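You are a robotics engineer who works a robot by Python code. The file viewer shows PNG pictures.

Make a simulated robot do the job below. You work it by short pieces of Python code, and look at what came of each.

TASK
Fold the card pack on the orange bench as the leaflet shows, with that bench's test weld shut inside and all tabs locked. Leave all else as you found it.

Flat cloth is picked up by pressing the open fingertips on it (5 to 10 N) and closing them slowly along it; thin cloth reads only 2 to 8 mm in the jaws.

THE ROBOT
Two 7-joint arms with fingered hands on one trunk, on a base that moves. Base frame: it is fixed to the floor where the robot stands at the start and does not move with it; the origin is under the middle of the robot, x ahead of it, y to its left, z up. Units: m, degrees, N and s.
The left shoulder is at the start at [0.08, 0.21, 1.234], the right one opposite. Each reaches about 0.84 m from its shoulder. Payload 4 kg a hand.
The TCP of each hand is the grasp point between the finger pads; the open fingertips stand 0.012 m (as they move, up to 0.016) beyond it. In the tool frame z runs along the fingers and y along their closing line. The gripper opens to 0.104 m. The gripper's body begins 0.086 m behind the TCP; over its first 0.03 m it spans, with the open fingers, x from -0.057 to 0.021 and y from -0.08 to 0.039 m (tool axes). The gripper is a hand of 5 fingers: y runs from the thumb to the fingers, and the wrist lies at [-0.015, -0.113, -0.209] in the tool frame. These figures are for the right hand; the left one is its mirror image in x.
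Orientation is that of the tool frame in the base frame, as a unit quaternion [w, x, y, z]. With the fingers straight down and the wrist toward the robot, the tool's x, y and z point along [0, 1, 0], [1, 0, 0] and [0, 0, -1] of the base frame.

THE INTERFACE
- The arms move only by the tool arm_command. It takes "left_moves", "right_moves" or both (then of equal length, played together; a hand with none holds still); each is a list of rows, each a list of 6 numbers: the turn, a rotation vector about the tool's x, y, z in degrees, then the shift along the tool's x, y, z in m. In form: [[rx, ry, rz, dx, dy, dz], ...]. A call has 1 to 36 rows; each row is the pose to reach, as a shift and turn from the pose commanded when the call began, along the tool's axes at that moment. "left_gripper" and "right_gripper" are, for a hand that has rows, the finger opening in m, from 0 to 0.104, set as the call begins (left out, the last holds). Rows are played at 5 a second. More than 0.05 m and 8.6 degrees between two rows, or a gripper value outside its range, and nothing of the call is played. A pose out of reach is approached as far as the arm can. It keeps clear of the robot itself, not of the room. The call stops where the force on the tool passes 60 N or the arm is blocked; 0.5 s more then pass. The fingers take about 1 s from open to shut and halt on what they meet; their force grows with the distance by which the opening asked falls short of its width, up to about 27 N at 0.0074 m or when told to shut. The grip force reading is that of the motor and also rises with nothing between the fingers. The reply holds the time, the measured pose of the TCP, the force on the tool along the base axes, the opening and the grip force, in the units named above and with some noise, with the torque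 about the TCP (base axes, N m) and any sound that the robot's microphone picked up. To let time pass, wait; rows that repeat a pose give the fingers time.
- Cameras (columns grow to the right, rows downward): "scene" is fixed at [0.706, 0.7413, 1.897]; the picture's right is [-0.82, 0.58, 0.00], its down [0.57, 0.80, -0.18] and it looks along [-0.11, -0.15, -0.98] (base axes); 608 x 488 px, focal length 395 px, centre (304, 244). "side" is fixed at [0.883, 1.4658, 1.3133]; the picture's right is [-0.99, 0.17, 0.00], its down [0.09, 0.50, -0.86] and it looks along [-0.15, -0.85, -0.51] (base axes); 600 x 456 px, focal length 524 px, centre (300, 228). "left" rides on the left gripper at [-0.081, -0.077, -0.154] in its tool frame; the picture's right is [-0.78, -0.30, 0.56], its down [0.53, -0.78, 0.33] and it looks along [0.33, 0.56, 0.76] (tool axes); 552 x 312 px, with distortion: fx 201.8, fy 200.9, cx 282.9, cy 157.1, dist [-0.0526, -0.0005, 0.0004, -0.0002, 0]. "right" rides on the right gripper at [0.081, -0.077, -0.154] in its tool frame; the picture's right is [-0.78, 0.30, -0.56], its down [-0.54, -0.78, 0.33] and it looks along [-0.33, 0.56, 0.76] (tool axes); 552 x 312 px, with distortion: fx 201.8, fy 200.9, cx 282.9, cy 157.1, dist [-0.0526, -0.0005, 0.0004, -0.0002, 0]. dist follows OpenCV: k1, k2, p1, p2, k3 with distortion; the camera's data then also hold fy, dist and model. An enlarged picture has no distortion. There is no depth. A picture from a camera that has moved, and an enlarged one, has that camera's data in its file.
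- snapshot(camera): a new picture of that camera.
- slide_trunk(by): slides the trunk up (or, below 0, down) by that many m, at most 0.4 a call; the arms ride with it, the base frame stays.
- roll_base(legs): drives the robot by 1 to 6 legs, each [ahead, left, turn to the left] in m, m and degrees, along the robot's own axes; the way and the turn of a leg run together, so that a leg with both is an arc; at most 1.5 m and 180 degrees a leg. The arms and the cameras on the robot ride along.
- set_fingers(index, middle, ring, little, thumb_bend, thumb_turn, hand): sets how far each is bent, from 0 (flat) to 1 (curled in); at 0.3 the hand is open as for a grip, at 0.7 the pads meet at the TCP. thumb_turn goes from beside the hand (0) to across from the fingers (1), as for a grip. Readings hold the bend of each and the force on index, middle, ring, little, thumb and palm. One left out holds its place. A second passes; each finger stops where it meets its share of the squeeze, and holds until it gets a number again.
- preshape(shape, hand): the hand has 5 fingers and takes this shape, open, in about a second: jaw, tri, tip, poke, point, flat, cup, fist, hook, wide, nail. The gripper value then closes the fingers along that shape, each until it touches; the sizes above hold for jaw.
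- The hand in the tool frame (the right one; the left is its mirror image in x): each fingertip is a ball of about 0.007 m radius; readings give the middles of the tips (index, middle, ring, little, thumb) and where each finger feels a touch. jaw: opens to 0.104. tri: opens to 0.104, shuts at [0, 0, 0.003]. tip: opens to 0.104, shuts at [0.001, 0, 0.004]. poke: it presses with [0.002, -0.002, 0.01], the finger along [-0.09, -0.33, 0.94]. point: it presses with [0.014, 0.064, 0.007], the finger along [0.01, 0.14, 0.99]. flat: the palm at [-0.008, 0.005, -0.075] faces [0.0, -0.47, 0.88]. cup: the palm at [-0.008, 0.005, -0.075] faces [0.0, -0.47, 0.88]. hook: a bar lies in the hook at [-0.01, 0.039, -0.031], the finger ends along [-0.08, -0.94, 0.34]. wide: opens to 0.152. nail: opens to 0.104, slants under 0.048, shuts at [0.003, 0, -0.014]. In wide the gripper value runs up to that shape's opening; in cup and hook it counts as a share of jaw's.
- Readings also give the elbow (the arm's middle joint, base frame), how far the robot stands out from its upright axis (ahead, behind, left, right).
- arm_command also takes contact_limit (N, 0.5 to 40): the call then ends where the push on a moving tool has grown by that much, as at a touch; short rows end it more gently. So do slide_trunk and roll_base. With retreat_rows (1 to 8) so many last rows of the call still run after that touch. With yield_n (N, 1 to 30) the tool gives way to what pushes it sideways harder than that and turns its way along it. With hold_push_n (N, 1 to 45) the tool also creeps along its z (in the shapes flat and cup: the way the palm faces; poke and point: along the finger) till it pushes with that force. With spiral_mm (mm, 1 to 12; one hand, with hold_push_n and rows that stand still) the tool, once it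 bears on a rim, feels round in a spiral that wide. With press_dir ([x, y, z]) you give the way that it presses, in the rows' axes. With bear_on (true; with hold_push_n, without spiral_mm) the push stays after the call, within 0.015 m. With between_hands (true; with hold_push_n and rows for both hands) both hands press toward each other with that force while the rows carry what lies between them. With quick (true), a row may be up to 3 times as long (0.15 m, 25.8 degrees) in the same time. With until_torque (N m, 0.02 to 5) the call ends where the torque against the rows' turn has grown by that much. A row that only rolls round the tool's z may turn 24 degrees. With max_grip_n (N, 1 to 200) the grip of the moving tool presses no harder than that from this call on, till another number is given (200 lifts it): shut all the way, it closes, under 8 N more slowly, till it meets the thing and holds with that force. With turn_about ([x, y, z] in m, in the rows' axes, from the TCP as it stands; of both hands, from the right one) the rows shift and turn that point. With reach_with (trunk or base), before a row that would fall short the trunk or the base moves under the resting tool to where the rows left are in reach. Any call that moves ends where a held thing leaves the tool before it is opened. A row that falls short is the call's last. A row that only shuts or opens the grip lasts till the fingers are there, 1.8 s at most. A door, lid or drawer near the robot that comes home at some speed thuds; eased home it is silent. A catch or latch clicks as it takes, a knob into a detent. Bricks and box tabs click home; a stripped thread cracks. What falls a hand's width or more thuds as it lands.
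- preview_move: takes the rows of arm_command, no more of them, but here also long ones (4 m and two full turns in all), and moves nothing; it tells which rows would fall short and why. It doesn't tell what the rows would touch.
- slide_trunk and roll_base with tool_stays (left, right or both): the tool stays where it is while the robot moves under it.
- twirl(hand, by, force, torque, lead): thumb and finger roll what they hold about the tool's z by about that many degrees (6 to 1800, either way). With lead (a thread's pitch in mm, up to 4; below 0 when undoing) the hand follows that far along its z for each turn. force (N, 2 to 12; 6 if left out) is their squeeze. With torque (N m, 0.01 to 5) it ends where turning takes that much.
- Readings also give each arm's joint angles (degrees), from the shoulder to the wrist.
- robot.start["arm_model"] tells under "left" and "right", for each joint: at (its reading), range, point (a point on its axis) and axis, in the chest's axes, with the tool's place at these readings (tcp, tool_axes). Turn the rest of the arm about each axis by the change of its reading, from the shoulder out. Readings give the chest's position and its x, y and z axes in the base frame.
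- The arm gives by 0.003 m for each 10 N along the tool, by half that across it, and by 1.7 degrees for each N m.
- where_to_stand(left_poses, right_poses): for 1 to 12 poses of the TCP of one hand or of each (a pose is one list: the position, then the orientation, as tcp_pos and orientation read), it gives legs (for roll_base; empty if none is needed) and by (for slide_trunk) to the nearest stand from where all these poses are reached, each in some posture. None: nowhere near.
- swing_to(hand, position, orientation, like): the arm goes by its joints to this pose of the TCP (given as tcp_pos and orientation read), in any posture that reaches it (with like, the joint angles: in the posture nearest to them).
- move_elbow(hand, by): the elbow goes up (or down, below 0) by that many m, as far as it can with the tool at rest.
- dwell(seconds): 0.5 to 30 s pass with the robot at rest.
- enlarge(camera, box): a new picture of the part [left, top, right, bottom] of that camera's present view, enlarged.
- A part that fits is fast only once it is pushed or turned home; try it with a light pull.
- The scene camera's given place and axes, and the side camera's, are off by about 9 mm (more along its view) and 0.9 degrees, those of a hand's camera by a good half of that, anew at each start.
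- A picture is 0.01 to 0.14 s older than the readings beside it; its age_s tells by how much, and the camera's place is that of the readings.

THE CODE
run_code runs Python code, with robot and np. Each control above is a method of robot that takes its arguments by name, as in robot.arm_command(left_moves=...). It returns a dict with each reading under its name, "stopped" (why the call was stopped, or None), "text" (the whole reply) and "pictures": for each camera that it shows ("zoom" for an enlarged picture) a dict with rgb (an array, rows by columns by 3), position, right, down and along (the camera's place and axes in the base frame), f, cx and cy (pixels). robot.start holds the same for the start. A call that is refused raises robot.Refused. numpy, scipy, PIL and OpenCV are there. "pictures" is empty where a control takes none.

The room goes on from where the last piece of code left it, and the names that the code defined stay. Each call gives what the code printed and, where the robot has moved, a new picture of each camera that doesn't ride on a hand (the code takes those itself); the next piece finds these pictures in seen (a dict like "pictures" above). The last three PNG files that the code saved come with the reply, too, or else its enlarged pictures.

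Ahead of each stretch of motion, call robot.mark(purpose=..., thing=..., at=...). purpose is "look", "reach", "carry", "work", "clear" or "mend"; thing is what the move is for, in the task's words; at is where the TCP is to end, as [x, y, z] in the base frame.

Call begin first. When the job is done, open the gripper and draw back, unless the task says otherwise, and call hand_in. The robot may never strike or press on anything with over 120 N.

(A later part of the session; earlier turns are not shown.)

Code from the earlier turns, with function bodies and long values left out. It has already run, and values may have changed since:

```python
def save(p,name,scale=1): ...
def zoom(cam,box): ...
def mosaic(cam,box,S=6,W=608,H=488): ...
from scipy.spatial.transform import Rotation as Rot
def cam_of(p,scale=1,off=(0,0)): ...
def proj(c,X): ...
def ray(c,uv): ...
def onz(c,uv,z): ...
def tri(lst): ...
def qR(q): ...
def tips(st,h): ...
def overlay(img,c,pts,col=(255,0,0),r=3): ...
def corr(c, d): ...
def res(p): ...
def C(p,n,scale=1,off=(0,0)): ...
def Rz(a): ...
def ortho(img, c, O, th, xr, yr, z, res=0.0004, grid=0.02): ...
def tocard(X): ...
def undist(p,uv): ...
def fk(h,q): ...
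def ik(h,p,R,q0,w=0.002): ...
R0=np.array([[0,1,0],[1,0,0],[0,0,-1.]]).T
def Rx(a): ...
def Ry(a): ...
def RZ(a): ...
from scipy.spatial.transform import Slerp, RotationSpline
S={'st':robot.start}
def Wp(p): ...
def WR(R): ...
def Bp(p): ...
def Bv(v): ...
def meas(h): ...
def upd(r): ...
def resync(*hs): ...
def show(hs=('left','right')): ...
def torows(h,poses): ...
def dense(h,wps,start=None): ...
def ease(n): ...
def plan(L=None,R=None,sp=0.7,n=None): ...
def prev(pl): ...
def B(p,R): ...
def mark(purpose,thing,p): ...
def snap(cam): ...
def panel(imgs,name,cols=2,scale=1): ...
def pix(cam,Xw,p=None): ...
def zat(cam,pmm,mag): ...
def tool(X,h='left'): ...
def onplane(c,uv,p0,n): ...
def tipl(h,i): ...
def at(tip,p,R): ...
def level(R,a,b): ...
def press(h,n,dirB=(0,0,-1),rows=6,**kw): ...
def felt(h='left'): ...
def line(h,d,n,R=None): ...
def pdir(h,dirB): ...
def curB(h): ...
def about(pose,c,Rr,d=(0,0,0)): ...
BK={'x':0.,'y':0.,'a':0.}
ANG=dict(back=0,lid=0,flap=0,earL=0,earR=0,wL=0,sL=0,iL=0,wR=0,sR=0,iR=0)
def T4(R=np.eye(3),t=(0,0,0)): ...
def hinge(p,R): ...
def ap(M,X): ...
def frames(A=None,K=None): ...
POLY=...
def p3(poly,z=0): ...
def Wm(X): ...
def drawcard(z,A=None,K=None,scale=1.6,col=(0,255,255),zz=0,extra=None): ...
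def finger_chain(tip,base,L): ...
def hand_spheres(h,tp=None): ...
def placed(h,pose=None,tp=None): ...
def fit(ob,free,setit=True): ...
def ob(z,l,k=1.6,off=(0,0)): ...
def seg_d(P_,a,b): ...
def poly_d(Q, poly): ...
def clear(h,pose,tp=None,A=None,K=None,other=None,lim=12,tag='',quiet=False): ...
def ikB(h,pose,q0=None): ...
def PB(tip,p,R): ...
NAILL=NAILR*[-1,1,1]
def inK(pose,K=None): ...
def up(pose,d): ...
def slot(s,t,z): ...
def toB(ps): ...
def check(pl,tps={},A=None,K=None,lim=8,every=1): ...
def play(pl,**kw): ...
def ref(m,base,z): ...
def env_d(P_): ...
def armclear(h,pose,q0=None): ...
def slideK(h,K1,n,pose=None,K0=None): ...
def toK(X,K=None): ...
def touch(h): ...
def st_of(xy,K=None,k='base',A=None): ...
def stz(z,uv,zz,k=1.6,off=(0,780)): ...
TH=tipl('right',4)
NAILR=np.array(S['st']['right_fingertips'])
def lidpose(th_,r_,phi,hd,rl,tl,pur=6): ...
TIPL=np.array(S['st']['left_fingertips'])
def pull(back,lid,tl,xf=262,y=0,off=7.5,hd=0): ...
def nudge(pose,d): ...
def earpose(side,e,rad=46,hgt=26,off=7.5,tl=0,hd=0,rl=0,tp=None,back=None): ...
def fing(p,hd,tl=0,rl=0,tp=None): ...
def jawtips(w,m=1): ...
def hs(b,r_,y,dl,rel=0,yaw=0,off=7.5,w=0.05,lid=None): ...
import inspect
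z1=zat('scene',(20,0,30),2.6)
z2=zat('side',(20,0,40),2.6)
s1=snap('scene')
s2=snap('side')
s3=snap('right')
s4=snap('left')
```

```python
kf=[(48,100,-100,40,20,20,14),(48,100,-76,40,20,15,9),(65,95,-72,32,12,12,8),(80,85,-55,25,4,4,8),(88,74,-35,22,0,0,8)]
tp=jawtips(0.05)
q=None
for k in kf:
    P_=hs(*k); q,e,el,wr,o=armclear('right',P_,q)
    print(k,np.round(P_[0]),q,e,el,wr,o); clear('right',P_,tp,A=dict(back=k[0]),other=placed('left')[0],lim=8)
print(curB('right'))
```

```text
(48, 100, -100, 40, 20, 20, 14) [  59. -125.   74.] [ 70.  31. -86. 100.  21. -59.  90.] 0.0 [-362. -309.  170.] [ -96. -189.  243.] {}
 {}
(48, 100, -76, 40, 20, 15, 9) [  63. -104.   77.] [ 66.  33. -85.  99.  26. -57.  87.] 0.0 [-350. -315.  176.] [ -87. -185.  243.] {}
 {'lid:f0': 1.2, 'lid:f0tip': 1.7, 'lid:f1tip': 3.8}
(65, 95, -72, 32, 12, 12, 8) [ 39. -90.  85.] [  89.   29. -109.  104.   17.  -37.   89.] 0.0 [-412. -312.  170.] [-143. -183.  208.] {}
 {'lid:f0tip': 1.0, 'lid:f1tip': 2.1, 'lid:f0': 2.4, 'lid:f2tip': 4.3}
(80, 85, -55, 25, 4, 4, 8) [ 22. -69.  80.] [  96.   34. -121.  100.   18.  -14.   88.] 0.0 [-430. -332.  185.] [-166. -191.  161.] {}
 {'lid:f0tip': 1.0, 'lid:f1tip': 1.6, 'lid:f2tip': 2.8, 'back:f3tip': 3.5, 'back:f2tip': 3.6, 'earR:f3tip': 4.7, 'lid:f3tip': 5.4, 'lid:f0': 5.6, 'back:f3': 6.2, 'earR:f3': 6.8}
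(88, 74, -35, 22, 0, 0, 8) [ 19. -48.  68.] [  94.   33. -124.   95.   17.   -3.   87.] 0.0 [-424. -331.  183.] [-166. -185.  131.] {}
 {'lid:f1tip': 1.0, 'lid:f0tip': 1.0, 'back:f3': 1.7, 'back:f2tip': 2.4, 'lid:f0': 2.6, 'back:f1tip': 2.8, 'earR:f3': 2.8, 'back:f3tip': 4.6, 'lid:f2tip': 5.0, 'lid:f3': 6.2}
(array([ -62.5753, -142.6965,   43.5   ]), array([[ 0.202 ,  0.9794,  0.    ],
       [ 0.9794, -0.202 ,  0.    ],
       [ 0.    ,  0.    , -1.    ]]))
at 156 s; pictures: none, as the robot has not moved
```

```python
P0=hs(48,100,-102,40,20,20,14); P1=hs(48,100,-76,40,20,15,9)
c0=curB('right')
def mid(a,b,u,d=(0,0,0)):
    R=Slerp([0,1],Rot.from_matrix([a[1],b[1]]))(u).as_matrix(); return (a[0]+(b[0]-a[0])*u+np.array(d,float),R)
for d in [(0,0,0),(0,-8,8),(0,-15,12)]:
    Pm=mid(c0,P0,0.55,d)
    pl=plan(R=[B(*Pm),B(*P0),B(*P1)],sp=0.6)
    check(pl,{'right':jawtips(0.055)},lim=12)
q=None
for p in pl['right'][::2]:
    q,e,el,wr,o=armclear('right',toB(p),q); print(q,e,el,wr,o)
prev(pl)
```

```text
rows 15 [('r lid:f0', (3.4, 14)), ('r lid:f0tip', (4.2, 14)), ('r earR:thtip', (4.6, 9)), ('r lid:f1tip', (6.5, 14)), ('r slab:f3', (7.2, 10)), ('r slab:f3tip', (8.1, 10))]
rows 15 [('r lid:f0', (3.4, 14)), ('r lid:f0tip', (4.2, 14)), ('r slab:f3tip', (5.6, 9)), ('r lid:f1tip', (6.5, 14)), ('r slab:f3', (7.2, 10)), ('r earR:thtip', (11.1, 10)), ('r slab:f2', (11.2, 10))]
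rows 15 [('r slab:f3tip', (1.9, 9)), ('r lid:f0', (3.4, 14)), ('r lid:f0tip', (4.2, 14)), ('r lid:f1tip', (6.5, 14)), ('r slab:f3', (7.0, 11)), ('r slab:f2', (9.1, 10)), ('r slab:f2tip', (11.4, 9))]
[  77.   42. -113.  116.    6.  -76.   63.] 0.0 [-367. -364.  210.] [-174. -138.  255.] {}
[  78.   41. -108.  115.   11.  -74.   64.] 0.0 [-372. -359.  205.] [-159. -154.  263.] {}
[  78.   39. -102.  113.   15.  -72.   67.] 0.0 [-374. -350.  197.] [-144. -171.  269.] {}
[ 77.  37. -97. 110.  19. -70.  70.] 0.0 [-375. -340.  189.] [-131. -184.  269.] {}
[ 76.  34. -92. 107.  21. -66.  74.] 0.0 [-374. -329.  181.] [-117. -195.  262.] {}
[ 72.  32. -87. 102.  22. -63.  79.] 0.0 [-367. -315.  173.] [-102. -199.  253.] {}
[ 70.  28. -84. 100.  21. -60.  86.] 0.0 [-367. -296.  162.] [ -97. -191.  244.] {}
[ 66.  30. -83.  99.  25. -58.  84.] 0.0 [-353. -303.  168.] [ -87. -185.  243.] {}
every row is in reach
right fingertips at the last pose, as now bent (base frame): [[0.949, 0.333, 0.871], [0.94, 0.324, 0.859], [0.932, 0.312, 0.851], [0.925, 0.293, 0.849], [0.873, 0.364, 0.894]]
at 156 s; pictures: scene, side
```

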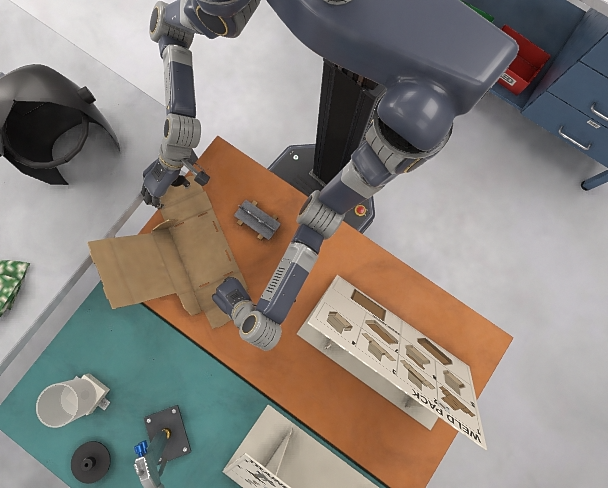

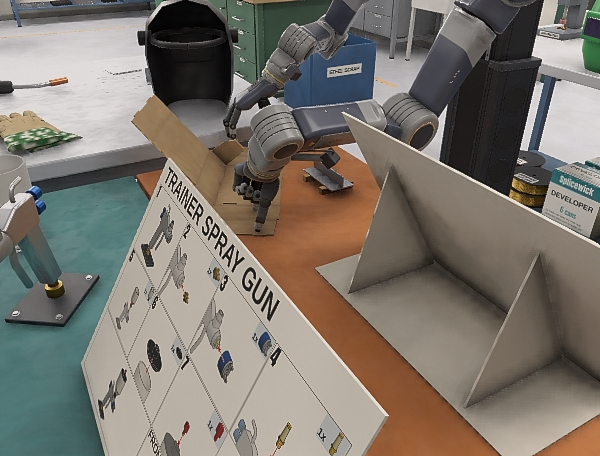

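```python
Pm=mid(c0,P0,0.55,(0,-3,14))
pl=plan(R=[B(*Pm),B(*P0),B(*P1)],sp=0.6)
check(pl,{'right':jawtips(0.055)},lim=12)
mark('reach','card pack lid',B(*P1)[0])
play(pl,right_gripper=0.05); show()
z1=zat('scene',(60,-60,60),3.5); z2=zat('side',(60,-60,70),3.5)
X,_=placed('right')
panel([drawcard(z1),drawcard(z2)],'v.png',cols=2)
```

```text
rows 15 [('r lid:f0', (3.4, 14)), ('r lid:f0tip', (4.2, 14)), ('r lid:f1tip', (6.5, 14)), ('r slab:f3tip', (9.2, 10)), ('r slab:f3', (9.6, 11)), ('r earR:thtip', (12.0, 9))]
t 159.6 stopped: None | sound: None
left tcp(mm) [ 33.8 166.4  11.3] err [-1.8  0.7  8.9] ang 0.7 F [-0.6  0.8 14.8] w 0.0615 ff [5.1, 0.1, 0.0, 0.1, 9.6, 0.0]
   tips [[24.3, 130.8, 6.6], [33.0, 171.3, 59.6], [48.1, 170.8, 71.0], [57.3, 168.8, 80.0], [44.5, 201.6, 8.2]]
   q [-15.9, 32.8, 31.6, 67.6, 22.4, -102.8, -116.4] elbow [-0.25   0.211  0.168]
right tcp(mm) [  61.7 -101.9   78. ] err [-1.7  1.9  1. ] ang 0.4 F [-0.8 -0.1 -1. ] w 0.0499 ff [0.1, 0.0, 0.0, 0.0, 0.1, 0.1]
   tips [[90.3, -116.1, 68.9], [78.7, -123.1, 58.5], [68.5, -132.8, 49.8], [57.7, -148.5, 46.8], [38.1, -80.0, 86.5]]
   q [66.6, 27.9, -81.4, 99.8, 24.1, -59.4, 82.5] elbow [-0.358 -0.292  0.161]
at 160 s; pictures: scene, side, v.png
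```

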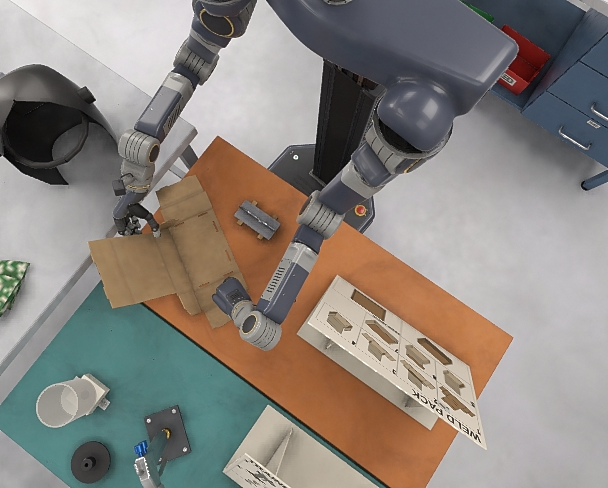

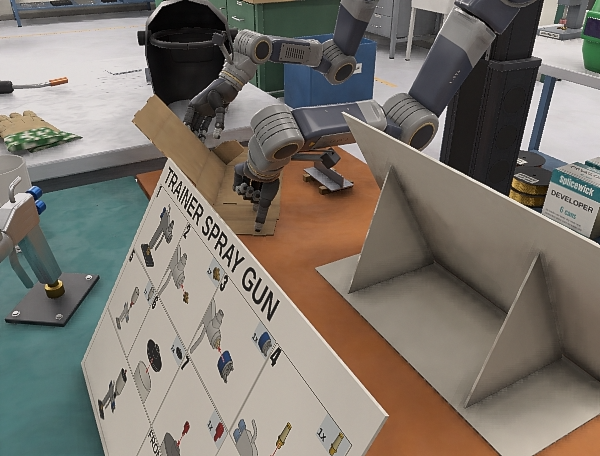

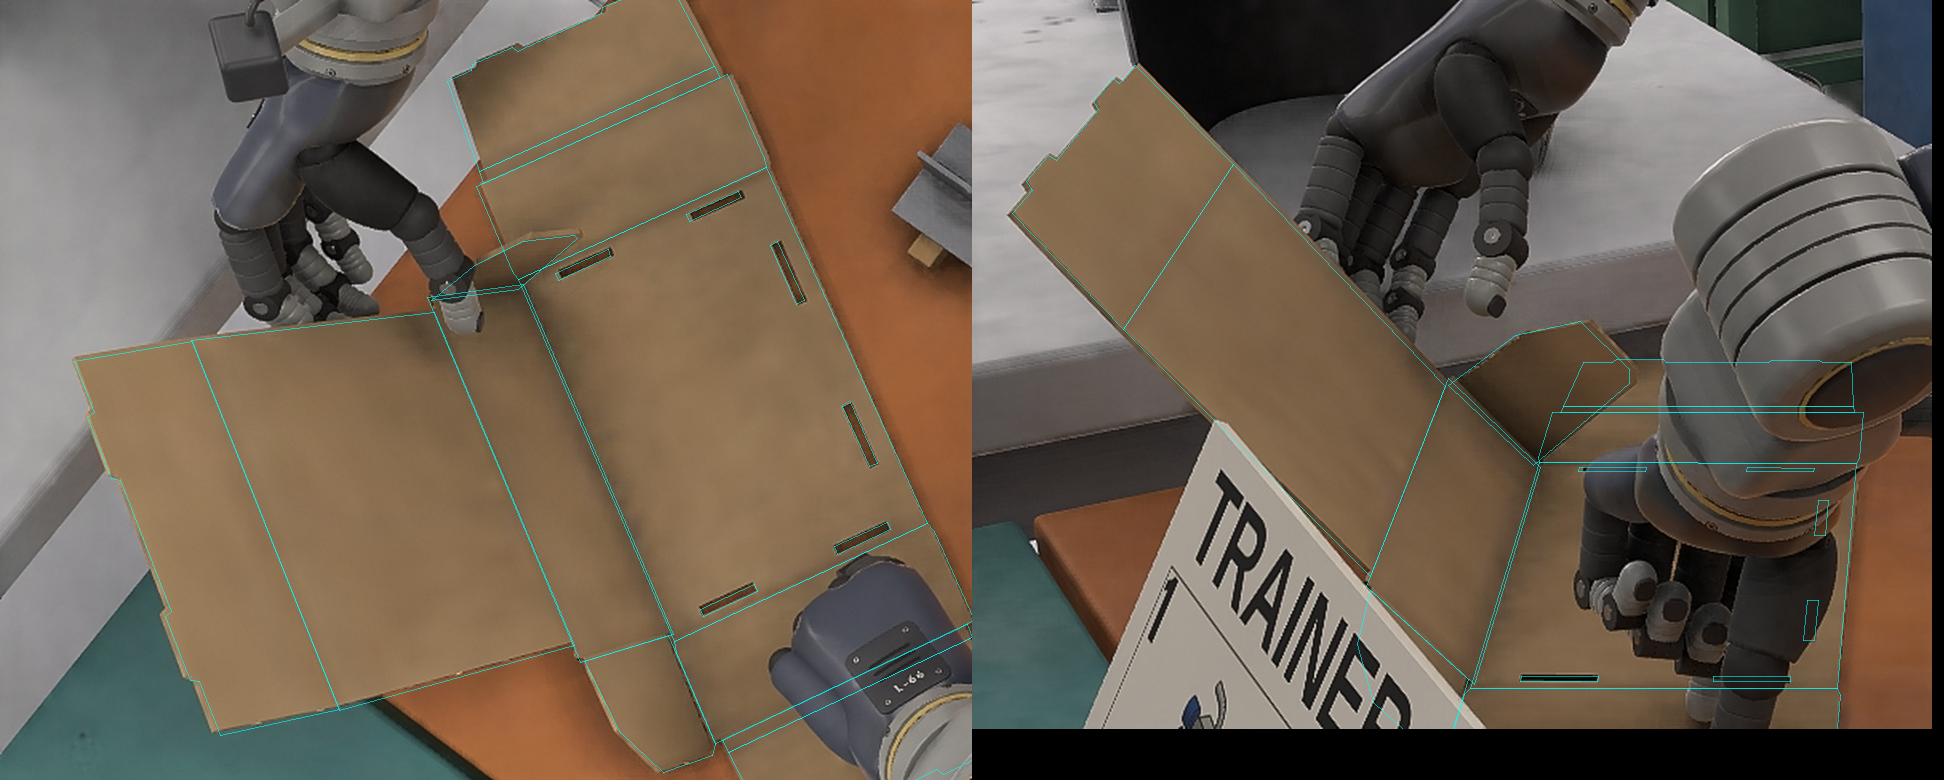

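```python
w=0.024
kf=[(56,100,-74,38,17,14,8),(67,95,-70,32,11,11,7.5),(80,85,-55,25,4,4,7.5),(86,74,-35,22,0,0,7.5)]
for k in kf:
    P_=hs(*k,w=w); clear('right',P_,jawtips(w),A=dict(back=k[0]),other=placed('left')[0],lim=8,tag=str(k))
Pg=hs(88,74,-35,22,0,0,6.3,w=0.001,lid=1); clear('right',Pg,jawtips(0.001),A=dict(back=88,lid=1),lim=10,tag='closed'); print(toK(Pg[0]),armclear('right',Pg))
pl=plan(R=[B(*hs(*k,w=w)) for k in kf],sp=0.5); prev(pl); print(len(pl['right']))
X,n=placed('right',Pg,jawtips(0.001)); print([(a,np.round(toK(x[:3])).tolist()) for a,x in zip(n,X) if a in('thumb','thtip','cam','wrist') or a.endswith('tip')])
```

```text
(56, 100, -74, 38, 17, 14, 8) {'lid:f0tip': 1.0, 'lid:f1tip': 2.5, 'lid:f0': 3.4, 'lid:f2tip': 7.0}
(67, 95, -70, 32, 11, 11, 7.5) {'lid:f0tip': 0.5, 'lid:f1tip': 1.5, 'lid:f2tip': 3.0, 'lid:f0': 4.7}
(80, 85, -55, 25, 4, 4, 7.5) {'lid:f0tip': 0.5, 'lid:f1tip': 1.1, 'lid:f2tip': 2.3, 'back:f2tip': 3.1, 'back:f3tip': 3.8, 'lid:f3tip': 5.0, 'earR:f3tip': 5.5, 'lid:f0': 7.4}
(86, 74, -35, 22, 0, 0, 7.5) {'lid:f1tip': 0.5, 'lid:f0tip': 0.5, 'back:f2tip': 1.9, 'back:f1tip': 2.4, 'back:f3tip': 4.4, 'lid:f2tip': 4.7}
closed {'lid:f1tip': -0.7, 'lid:f0tip': -0.7, 'lid:thtip': -0.5, 'back:f2tip': 0.4, 'back:f1tip': 1.4, 'back:f3tip': 2.6, 'lid:f2tip': 3.8, 'lid:thumb': 7.9, 'lid:f0': 8.0, 'back:f3': 9.8}
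[ 68.8001 -40.844   68.826 ] (array([  85.,   36., -117.,   92.,   27.,   -4.,   83.]), np.float64(0.0), array([-398., -343.,  191.]), array([-142., -195.,  135.]), {})
every row is in reach
right fingertips at the last pose, as now bent (base frame): [[0.9, 0.385, 0.878], [0.899, 0.379, 0.862], [0.898, 0.369, 0.849], [0.897, 0.353, 0.839], [0.836, 0.393, 0.874]]
10
[('wrist', [-43.0, -240.0, 135.0]), ('cam', [-15.0, -163.0, 212.0]), ('cam', [-19.0, -184.0, 182.0]), ('f0tip', [81.0, -41.0, 76.0]), ('f0tip', [76.0, -35.0, 72.0]), ('f1tip', [83.0, -46.0, 59.0]), ('f1tip', [76.0, -41.0, 57.0]), ('f2tip', [83.0, -56.0, 46.0]), ('f2tip', [77.0, -50.0, 43.0]), ('f3tip', [83.0, -75.0, 36.0]), ('f3tip', [79.0, -69.0, 34.0]), ('thumb', [38.0, -136.0, 114.0]), ('thumb', [40.0, -120.0, 107.0]), ('thumb', [43.0, -104.0, 99.0]), ('thumb', [45.0, -88.0, 92.0]), ('thumb', [48.0, -72.0, 84.0]), ('thumb', [50.0, -56.0, 77.0]), ('thtip', [55.0, -47.0, 72.0]), ('thtip', [60.0, -38.0, 68.0])]
at 160 s; pictures: scene, side
```

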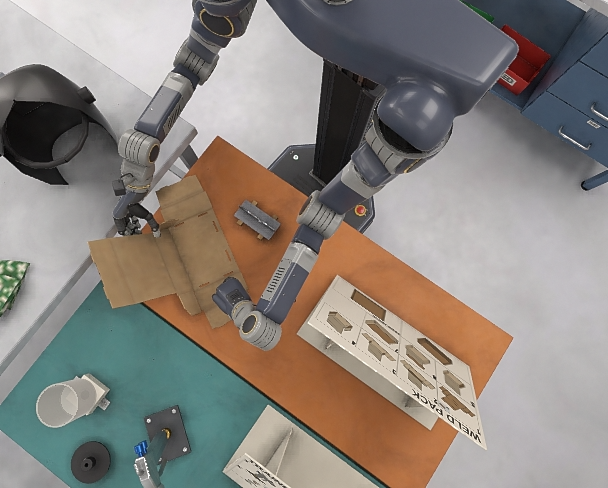

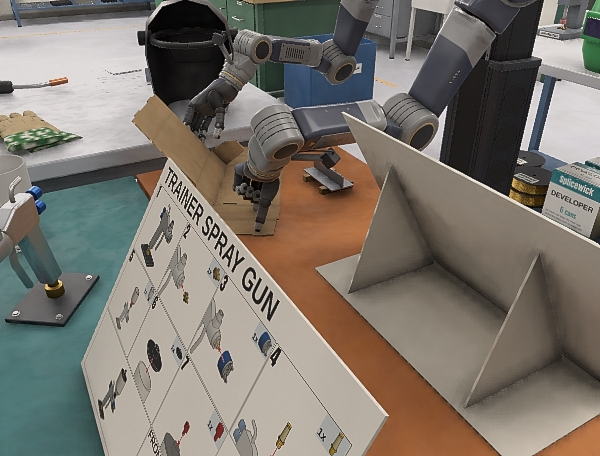

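```python
mark('work','card pack (hold it down)',meas('left')[0])
press('left',23,rows=4,bear_on=True)
mark('work','card pack back wall',pl['right'][-1][0])
play(pl,right_gripper=w); show(); touch('right')
ANG['back']=84
z1=zat('scene',(40,-20,60),3.2); z2=zat('side',(40,-20,90),3.2)
panel([drawcard(z1),drawcard(z2)],'v.png',cols=2)
```

```text
t 163.7 stopped: None | sound: None
left tcp(mm) [ 33.9 166.2  10.9] err [-1.2 -0.1 11.5] ang 0.8 F [-1.6  2.2 22.9] w 0.0598 ff [6.9, 0.1, 0.0, 0.0, 15.2, 0.0]
   tips [[24.1, 130.3, 7.4], [33.1, 170.9, 59.2], [48.1, 170.5, 70.7], [57.3, 168.5, 79.6], [45.8, 202.8, 8.3]]
   q [-15.8, 32.9, 31.4, 67.2, 22.3, -102.5, -116.6] elbow [-0.253  0.214  0.167]
right tcp(mm) [ 32.6 -52.9  69.9] err [-0.5  1.2  1. ] ang 0.4 F [ 0.7 -1.   0.1] w 0.0229 ff [0.4, 0.0, 0.0, 0.1, 0.0, 0.0]
   tips [[51.7, -54.5, 74.6], [50.3, -61.2, 58.2], [46.8, -70.1, 44.3], [40.9, -86.1, 35.7], [15.9, -41.3, 68.4]]
   q [90.2, 33.7, -119.5, 93.6, 33.8, -5.2, 72.6] elbow [-0.412 -0.334  0.184]
   right_torque: [-0.03, 0.04, -0.01]
   right_fingertips: [[0.007, 0.018, 0.004], [-0.0107, 0.0196, 0.0039], [-0.0272, 0.0202, 0.0003], [-0.0415, 0.0215, -0.0123], [-0.0002, -0.02, 0.0042]]
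   right_touch: [[0.0057, 0.0123, 0.0034], -, -, -, -]
at 164 s; pictures: scene, side, v.png
```

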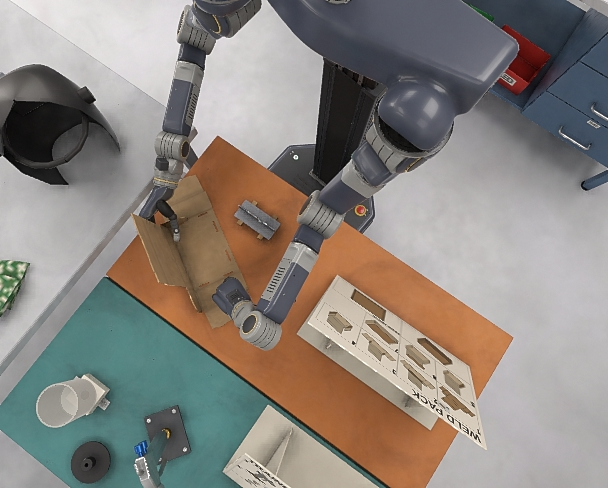

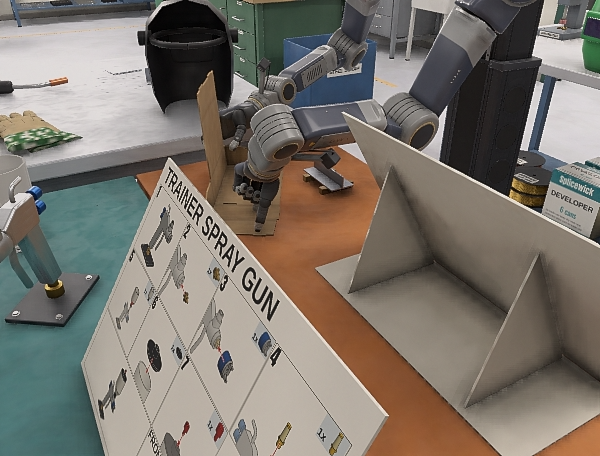

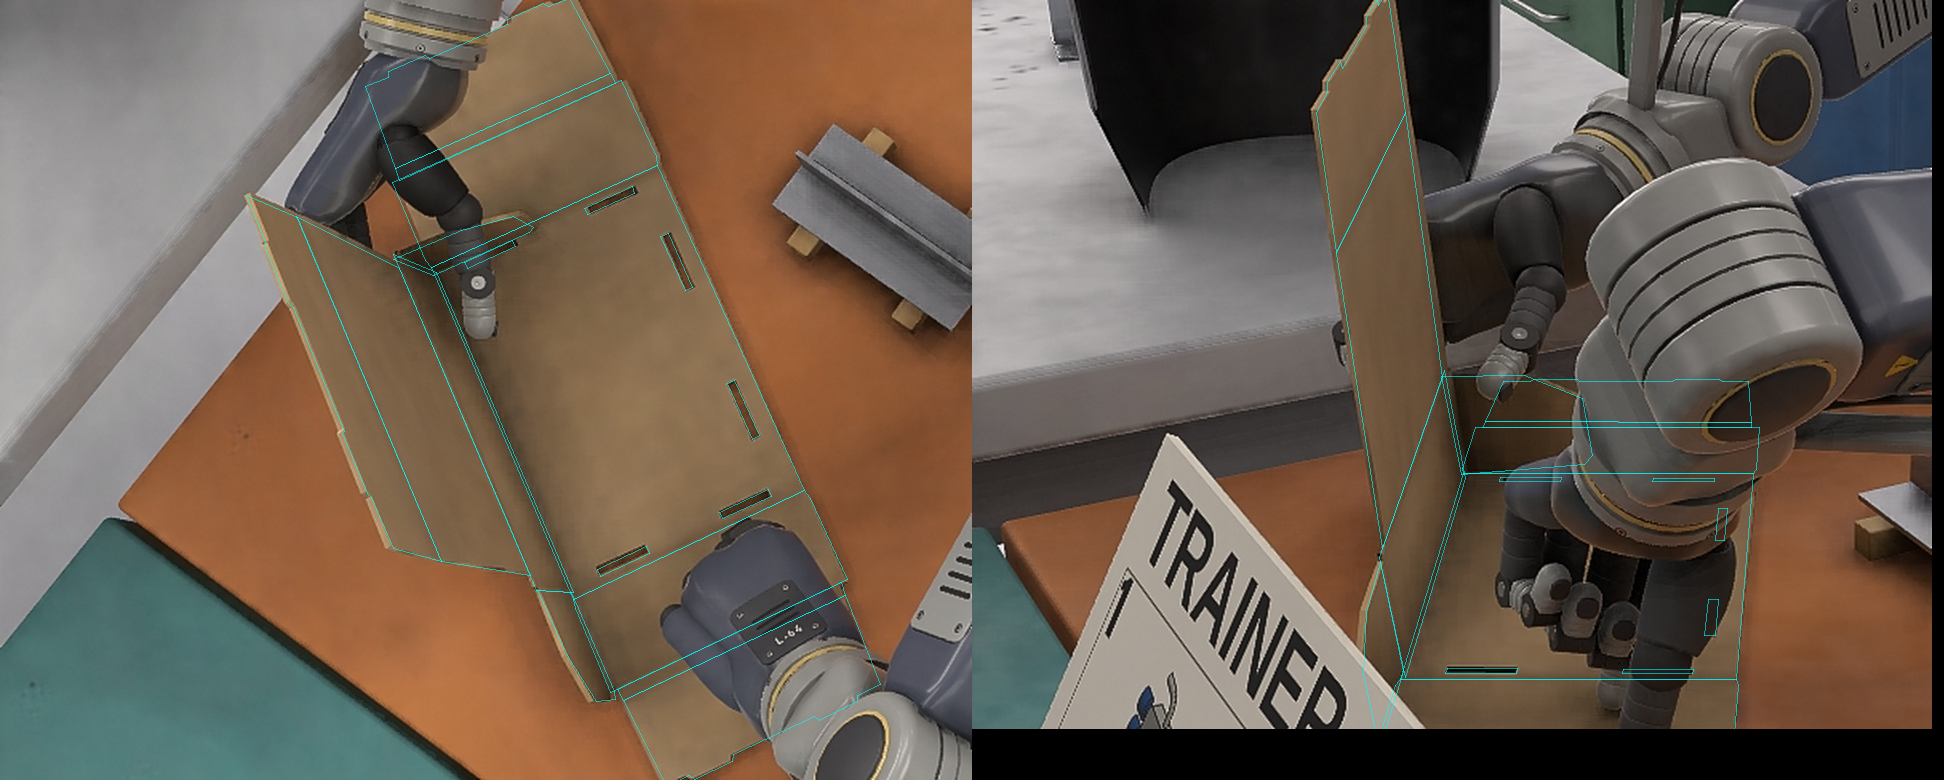

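```python
Pg=hs(87,74,-35,22,0,0,6.5,w=0.001,lid=1)
print(toK(Pg[0]),toK(curB('right')[0]))
pl={'right':[B(*mid(curB('right'),Pg,0.8)),B(*Pg),B(*Pg),B(*Pg)]}
mark('work','card pack back wall',B(*Pg)[0])
play(pl,right_gripper=0.0); show(); touch('right')
ANG['back']=87; ANG['lid']=1
z1=zat('scene',(40,-20,60),3.2); z2=zat('side',(40,-20,90),3.0)
panel([drawcard(z1),drawcard(z2)],'v.png',cols=2)
```

```text
[ 70.2243 -40.844   68.7681] [ 60.3187 -40.844   68.8917]
t 165.1 stopped: None | sound: None
left tcp(mm) [ 34.  166.4  11.1] err [-1.2  0.1 11.7] ang 0.7 F [-2.4  1.8 23.2] w 0.061 ff [9.8, 0.0, 0.1, 0.0, 13.6, 0.0]
   tips [[24.0, 130.6, 7.9], [33.2, 171.4, 59.4], [48.2, 170.9, 70.8], [57.4, 168.9, 79.8], [44.8, 201.0, 8.0]]
   q [-15.7, 33.0, 31.5, 67.1, 22.5, -102.6, -116.7] elbow [-0.253  0.214  0.167]
right tcp(mm) [ 42.1 -55.8  68.4] err [-0.   2.3 -0.4] ang 0.3 F [ 1.2 -0.4  0.2] w 0.0048 ff [9.0, 7.0, 3.1, 0.0, 17.5, 0.0]
   tips [[56.4, -56.7, 72.9], [51.9, -60.3, 56.0], [45.4, -68.5, 42.2], [40.4, -84.3, 32.6], [41.8, -54.3, 68.9]]
   q [86.1, 35.1, -116.5, 92.1, 35.8, -5.4, 73.8] elbow [-0.399 -0.338  0.188]
   right_mean force: [0.93, -0.04, 0.04]
   right_torque: [-0.04, -0.09, 0.03]
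   right_fingertips: [[0.0064, 0.0133, 0.0027], [-0.0112, 0.0111, 0.0043], [-0.0279, 0.0089, 0.0002], [-0.0429, 0.011, -0.0115], [0.0009, -0.0009, 0.0009]]
   right_touch: [[0.0062, 0.0073, 0.0036], [-0.0097, 0.0062, 0.0037], [-0.0273, 0.0041, -0.0003], -, [-0.0002, 0.0046, 0.0012]]
at 165 s; pictures: scene, side, v.png
```

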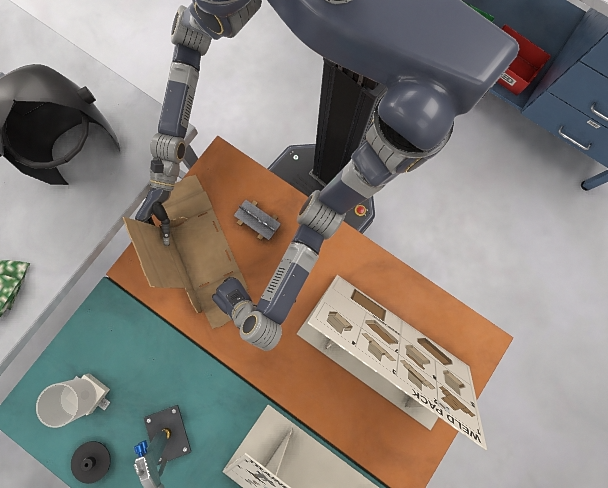

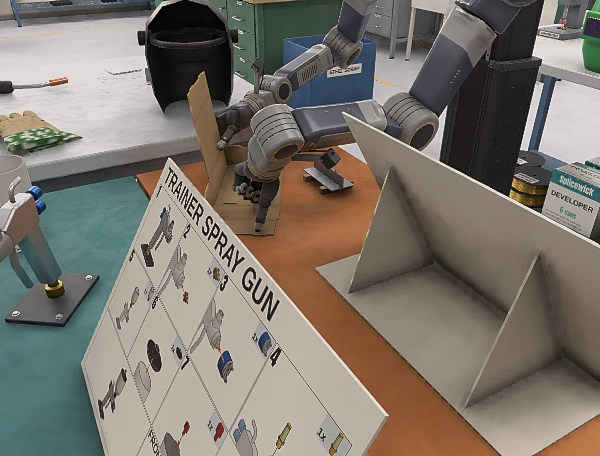

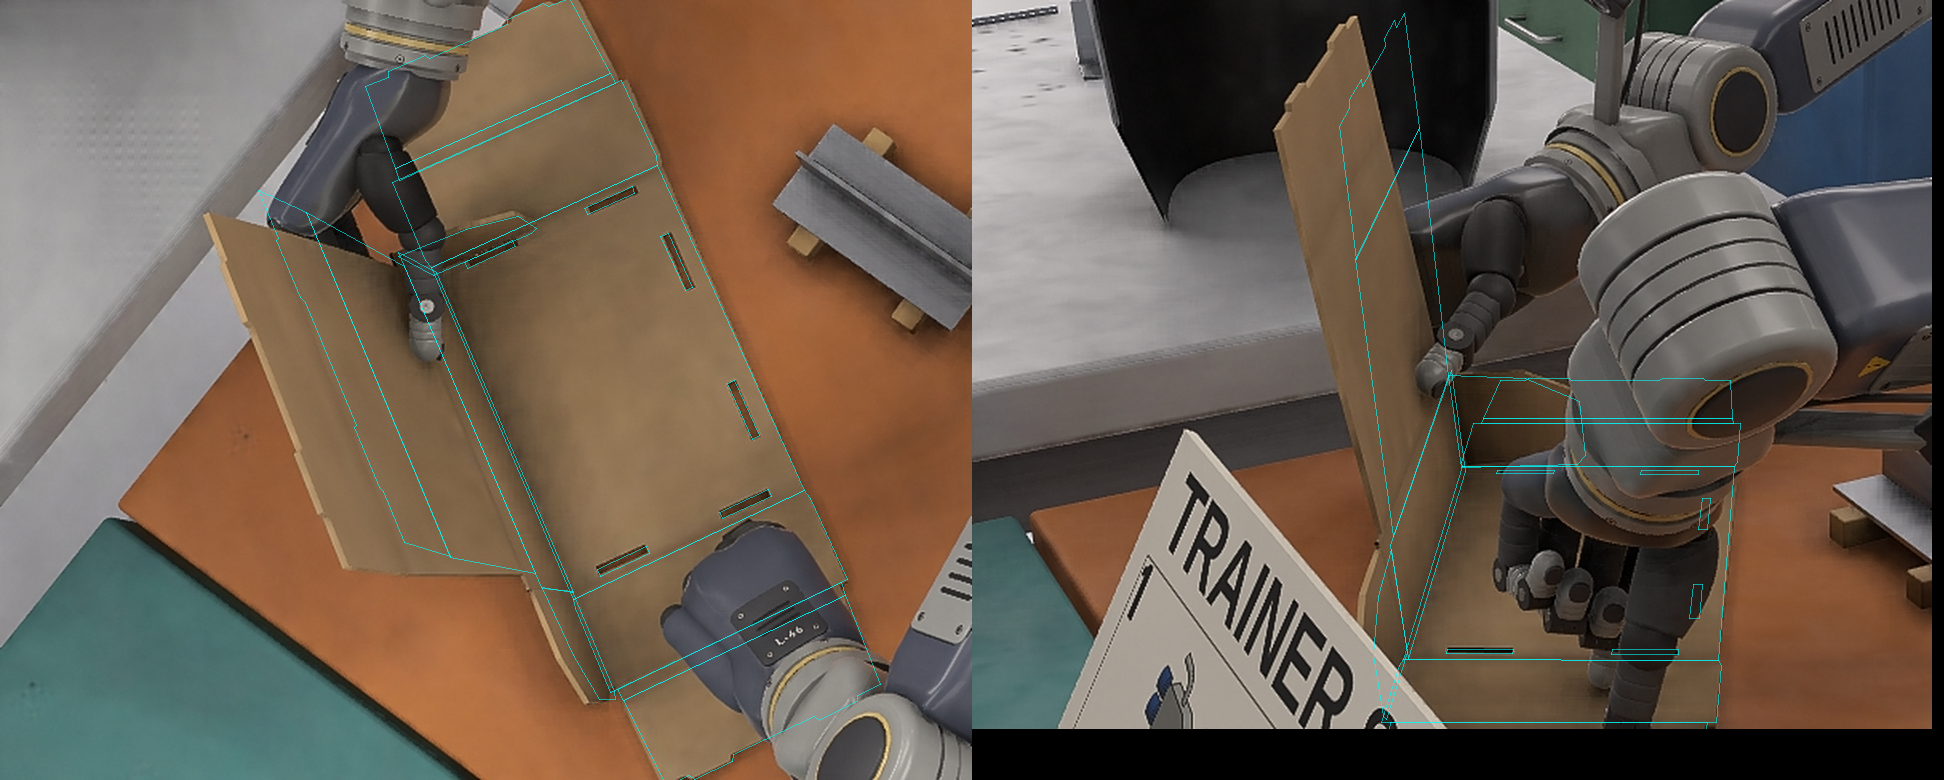

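```python
o=ob(z1,[((209,213),'flap',(291,-84.2)),((348,568),'flap',(291,84.2)),((530,590),'back',(117.5,95.5)),((590,703),'earL',(101.6,157))])+ob(z2,[((1359,22),'flap',(291,-84.2)),((1281,130),'flap',(291,84.2))],off=(972,0))
fit(o,['back','lid'])
print(toK(Bp(tips(S['st'],'right'))*1000))
GR=curB('right'); GRb=ANG['back']
def lf(p,hd,tl=0,rl=0,tp=TIPL[0]): return inK(PB(tp*1000,p,RZ(hd)@Rx(rl)@Ry(-tl)@R0))
path=[(86,143,0),(55,137,25),(40,122,50),(32,104,72),(31,88,95),(36,73,120),(46,61,140),(52,56,150)]
for hd in(-75,-60,-45,-30,-15):
  for tl,rl in((0,0),(0,15),(-12,0),(0,-15)):
    res=[]
    for x,y,e in path:
        P_=lf((x,y,30),hd,tl,rl); c=clear('left',P_,TIPL,A=dict(earL=e),other=placed('right')[0],lim=30,quiet=True)
        c={k:v for k,v in c.items() if k not in('earL:f0tip','earL:f0')}
        k=min(c,key=c.get); res.append((k,c[k]))
    q,e,el,wr,o_=armclear('left',P_)
    print(hd,tl,rl,min(res[:5],key=lambda r:r[1]),min(res[5:],key=lambda r:r[1]),q,o_)
```

```text
{'back': np.float64(79.7), 'lid': np.float64(2.9)} res [ 0.7  0.6  4.4 -0.8  0.6  2.3  1.1  0.4 -4.2 -2.6 -0.7  1.3]
[[ 82.7155 -33.8861  72.883 ]
 [ 80.     -38.9944  56.0398]
 [ 77.3581 -49.0496  42.1671]
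 [ 79.1265 -65.5258  32.5907]
 [ 68.3797 -37.5749  68.8821]]
-75 0 0 ('earL:f1', 3.5) ('lid:palm', -14.5) [-20.  49.  29.  46.  16. -96. -96.] {}
-75 0 15 ('earL:f1', 6.7) ('lid:f3', -1.7) [ -26.   37.   31.   65.   21.  -91. -102.] {}
-75 -12 0 ('lid:palm', -1.0) ('lid:palm', -15.7) [-24.  50.  24.  49.   7. -96. -90.] {}
-75 0 -15 ('earL:f1', 1.3) ('lid:palm', -15.3) [-12.  64.  25.  14.  13. -93. -91.] {}
-60 0 0 ('earL:f1', 4.2) ('lid:palm', -10.0) [-26.  41.  33.  60.  16. -93. -83.] {}
-60 0 15 ('earL:f1', 7.1) ('lid:f3', 5.2) [-32.  31.  33.  75.  19. -84. -87.] {}
-60 -12 0 ('earL:f1', 3.7) ('lid:palm', -15.4) [-28.  45.  27.  59.   6. -94. -76.] {}
-60 0 -15 ('earL:f1', 3.0) ('lid:palm', -10.2) [-18.  52.  32.  39.  14. -96. -79.] {}
-45 0 0 ('earL:f1', 5.2) ('lid:palm', 1.6) [-33.  35.  37.  71.  14. -87. -69.] {}
-45 0 15 ('earL:f1', 7.5) ('earL:f1', 8.3) [-39.  25.  33.  83.  14. -75. -69.] {}
-45 -12 0 ('earL:f1', 3.7) ('lid:palm', -15.3) [-33.  40.  31.  67.   3. -91. -62.] {}
-45 0 -15 ('earL:f1', 4.7) ('lid:f2', -1.4) [-25.  44.  38.  56.  14. -94. -67.] {}
-30 0 0 ('earL:f1', 6.0) ('earL:f1', 6.7) [-40.  29.  39.  80.  11. -80. -52.] {}
-30 0 15 ('earL:f1', 7.7) ('earL:f1', 8.5) [-45.  21.  32.  87.   4. -69. -48.] {}
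-30 -12 0 ('earL:f1', 3.9) ('lid:palm', -6.2) [-38.  37.  34.  73.  -1. -87. -47.] {}
-30 0 -15 ('earL:f1', 6.5) ('earL:f1', 4.1) [-33.  37.  43.  69.  14. -89. -54.] {}
-15 0 0 ('earL:f1', 6.7) ('earL:f1', 7.7) [-47.  25.  40.  85.   4. -73. -33.] {}
-15 0 15 ('earL:f1', 7.9) ('earL:f1', 8.7) [-50.  20.  30.  89.  -9. -66. -25.] {}
-15 -12 0 ('earL:f1', 4.4) ('lid:f0', 1.8) [-43.  34.  35.  77.  -7. -84. -30.] {}
-15 0 -15 ('earL:f1', 7.6) ('earL:f1', 6.2) [-42.  31.  48.  79.  13. -81. -38.] {}
at 165 s; pictures: none, as the robot has not moved
```

```python
def lear(e,rad=44,hgt=28,off=7.5,hd=-50,rl=15):
    M=frames({'earL':e},dict(x=0,y=0,a=0))['earL']
    return lf(ap(M,(66.5+hgt,95.5+rad,-2.7-off)),hd,0,rl)
cL=curB('left'); print(toK(cL[0]), toK(cL[0]+cL[1]@TIPL[0]*1000))
W1=[up(cL,22),lf((20,158,30),-72,0,7),lf((66,176,32),-58,0,13),lf((88,164,31),-52,0,15),lear(0,48,28,11)]
es=[0,25,50,75,100,125,150]
W2=[lear(e,hd=-50+8*max(0,e-75)/75) for e in es]
pa=plan(L=[B(*p) for p in W1],sp=0.7); check(pa,{'left':TIPL},lim=12)
for e,p in zip(es,W2):
    c=clear('left',p,TIPL,A=dict(earL=e),other=placed('right')[0],lim=14,tag=str(e)); 
q=None
for p in W1+W2[::2]:
    q,e,el,wr,o_=armclear('left',p,q); print(q,e,el,wr,o_)
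print([np.round(toK(p[0]+p[1]@TIPL[0]*1000)).tolist() for p in W2])
```

```text
[-26.1774 161.8381  -0.6412] [-20.2725 125.2587  -3.8847]
rows 10 [('l iL:thtip', (-3.9, 0)), ('l earL:f0', (-3.7, 9)), ('l wL:f0tip', (-3.5, 0)), ('l bench:thtip', (-0.4, 0)), ('l bench:f0tip', (0.0, 0)), ('l earL:f0tip', (1.9, 9)), ('l sL:f0tip', (8.7, 1)), ('l iL:f0tip', (9.9, 1)), ('l earL:f1', (10.5, 9)), ('l wL:f0', (10.8, 0))]
0 {'earL:f0': -6.8, 'earL:f0tip': -1.6, 'earL:f1': 8.6}
25 {'earL:f0': -7.4, 'earL:f0tip': -3.2, 'earL:f1': 10.6}
50 {'earL:f0': -8.0, 'earL:f0tip': -4.2, 'earL:f1': 12.2}
75 {'earL:f0': -8.0, 'earL:f0tip': -4.4, 'earL:f1': 13.8}
100 {'earL:f0': -7.6, 'earL:f0tip': -3.7}
125 {'earL:f0': -5.3, 'earL:f0tip': -2.5}
150 {'earL:f0': -2.2, 'earL:f0tip': -0.9}
[ -10.   39.   31.   60.   20. -104. -119.] 0.0 [-224.  219.  184.] [ 61. 308. 228.] {'leaflet': 39}
[ -11.   44.   31.   56.   16. -101. -107.] 0.0 [-206.  213.  199.] [ 80. 295. 243.] {}
[-14.  42.  34.  59.  16. -88. -99.] 0.0 [-214.  203.  194.] [ 70. 286. 243.] {}
[-18.  41.  34.  61.  15. -81. -93.] 0.0 [-225.  192.  190.] [ 64. 258. 241.] {}
[-22.  37.  35.  65.  15. -79. -89.] 0.0 [-244.  186.  179.] [ 47. 238. 234.] {}
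[-23.  36.  35.  67.  15. -80. -88.] 0.0 [-248.  185.  177.] [ 42. 236. 234.] {}
[-26.  30.  36.  78.  18. -84. -86.] 0.0 [-279.  190.  160.] [  6. 242. 241.] {}
[-33.  24.  35.  86.  18. -82. -77.] 0.0 [-313.  193.  147.] [-29. 214. 244.] {}
[-40.  23.  34.  86.  13. -75. -66.] 0.0 [-325.  188.  144.] [-41. 167. 241.] {}
[[80.0, 139.0, 25.0], [61.0, 139.0, 28.0], [44.0, 131.0, 31.0], [32.0, 115.0, 33.0], [27.0, 97.0, 34.0], [31.0, 78.0, 34.0], [42.0, 62.0, 32.0]]
at 165 s; pictures: none, as the robot has not moved
```

```python
def solve_off(f,A,keys,tp,h='left',target=-0.3,lo=4,hi=30):
    for _ in range(12):
        m=(lo+hi)/2; c=clear(h,f(m),tp,A=A,lim=60,quiet=True); d=min(v for k,v in c.items() if k.startswith(keys))
        if d<target: lo=m
        else: hi=m
    return m
hde=lambda e:-50+10*max(0,e-75)/75
offs=[solve_off(lambda o:lear(e,44,29,o,hd=hde(e),rl=12),dict(earL=e),('earL:f0',),TIPL) for e in es]; print(np.round(offs,1))
W2=[lear(e,44,29,o,hd=hde(e),rl=12) for e,o in zip(es,offs)]
for e,p in zip(es,W2): clear('left',p,TIPL,A=dict(earL=e),other=placed('right')[0],lim=12,tag=str(e))
W1=[up(cL,22),lf((20,160,30),-72,0,6),lf((66,180,30),-60,0,11),lf((90,170,28),-53,0,12),lear(0,48,29,offs[0]+4,rl=12)]
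pa=plan(L=[B(*p) for p in W1],sp=0.6); check({'left':pa['left'][2:]},{'left':TIPL},lim=12)
mark('work','card pack (hold it down)',meas('right')[0])
dn=RZ(BK['a'])@np.array([-0.1,0,-1])
press('right',12,dirB=dn,rows=6,bear_on=True); show(('right',)); touch('right')
```

```text
[13.3 16.9 17.6 16.2 15.  12.6  9.4]
0 {'earL:f0': -0.4, 'earL:f0tip': 4.5, 'earL:f1': 10.7}
25 {'earL:f0': -0.4, 'earL:f0tip': 6.6}
50 {'earL:f0': -0.4, 'earL:f0tip': 6.2}
75 {'earL:f0': -0.4, 'earL:f0tip': 4.6}
100 {'earL:f0': -0.4, 'earL:f0tip': 4.0}
125 {'earL:f0': -0.4, 'earL:f0tip': 2.6}
150 {'earL:f0': -0.4, 'earL:f0tip': 0.9}
rows 9 [('l earL:f0', (3.6, 8)), ('l earL:f0tip', (8.5, 8))]
t 166.8 stopped: None | sound: None
right tcp(mm) [ 42.5 -57.7  66.5] err [ 1.5 -0.4  5.8] ang 1.4 F [ 3.1 -0.9 11.6] w 0.0049 ff [11.8, 8.3, 3.6, 0.1, 21.5, 0.0]
   tips [[56.7, -58.1, 72.5], [50.8, -63.1, 54.9], [46.1, -70.0, 40.5], [38.1, -85.6, 31.5], [43.3, -55.8, 68.5]]
   q [85.9, 35.0, -117.0, 90.9, 35.8, -3.1, 73.6] elbow [-0.397 -0.333  0.188]
   right_mean force: [3.51, -0.38, 9.27]
   right_torque: [-0.05, -0.19, 0.01]
   right_fingertips: [[0.0078, 0.0131, 0.0028], [-0.0112, 0.01, 0.0027], [-0.0276, 0.0087, 0.0002], [-0.0423, 0.0079, -0.0129], [0.0026, -0.0001, 0.0012]]
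   right_touch: [[0.0071, 0.0088, 0.0033], [-0.0106, 0.006, 0.003], [-0.0273, 0.0019, -0.0002], -, [0.0017, 0.0053, 0.0016]]
at 167 s; pictures: scene, side
```

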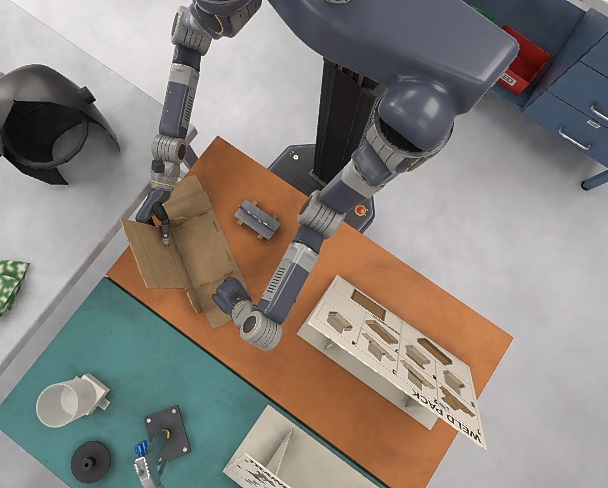

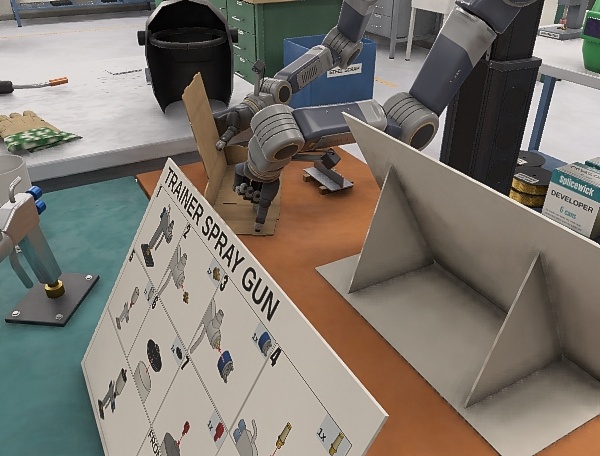

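```python
mark('reach','card pack left ear',pa['left'][-1][0])
play(pa); show()
z1=zat('scene',(70,40,40),3.2); z2=zat('side',(70,60,60),3.2)
panel([drawcard(z1,extra=placed('left')[0][14:24]),drawcard(z2,extra=placed('left')[0][14:24])],'v.png',cols=2)
```

```text
t 169.6 stopped: None | sound: None
left tcp(mm) [121.3 135.9  26.3] err [-1.8 -2.2 -1.3] ang 0.2 F [-0.8 -0.2  0.9] w 0.06 ff [0.1, 0.1, 0.1, 0.0, 0.0, 0.1]
   tips [[131.9, 100.3, 22.8], [118.4, 139.5, 74.7], [131.5, 147.0, 86.0], [140.4, 150.2, 94.9], [110.9, 172.5, 22.8]]
   q [-21.8, 39.4, 34.8, 62.4, 14.2, -80.6, -87.8] elbow [-0.232  0.185  0.186]
right tcp(mm) [ 42.8 -57.1  52.9] err [ 1.9  0.2 -7.8] ang 1.1 F [ 3.7 -2.  10.1] w 0.0054 ff [17.9, 5.0, 0.1, 0.0, 24.2, 0.0]
   tips [[58.3, -58.6, 55.7], [48.1, -61.2, 41.2], [41.4, -68.2, 27.4], [37.9, -84.7, 17.8], [44.1, -55.2, 54.4]]
   q [85.7, 35.0, -118.3, 88.9, 36.3, -1.0, 73.8] elbow [-0.396 -0.339  0.185]
at 170 s; pictures: scene, side, v.png
```

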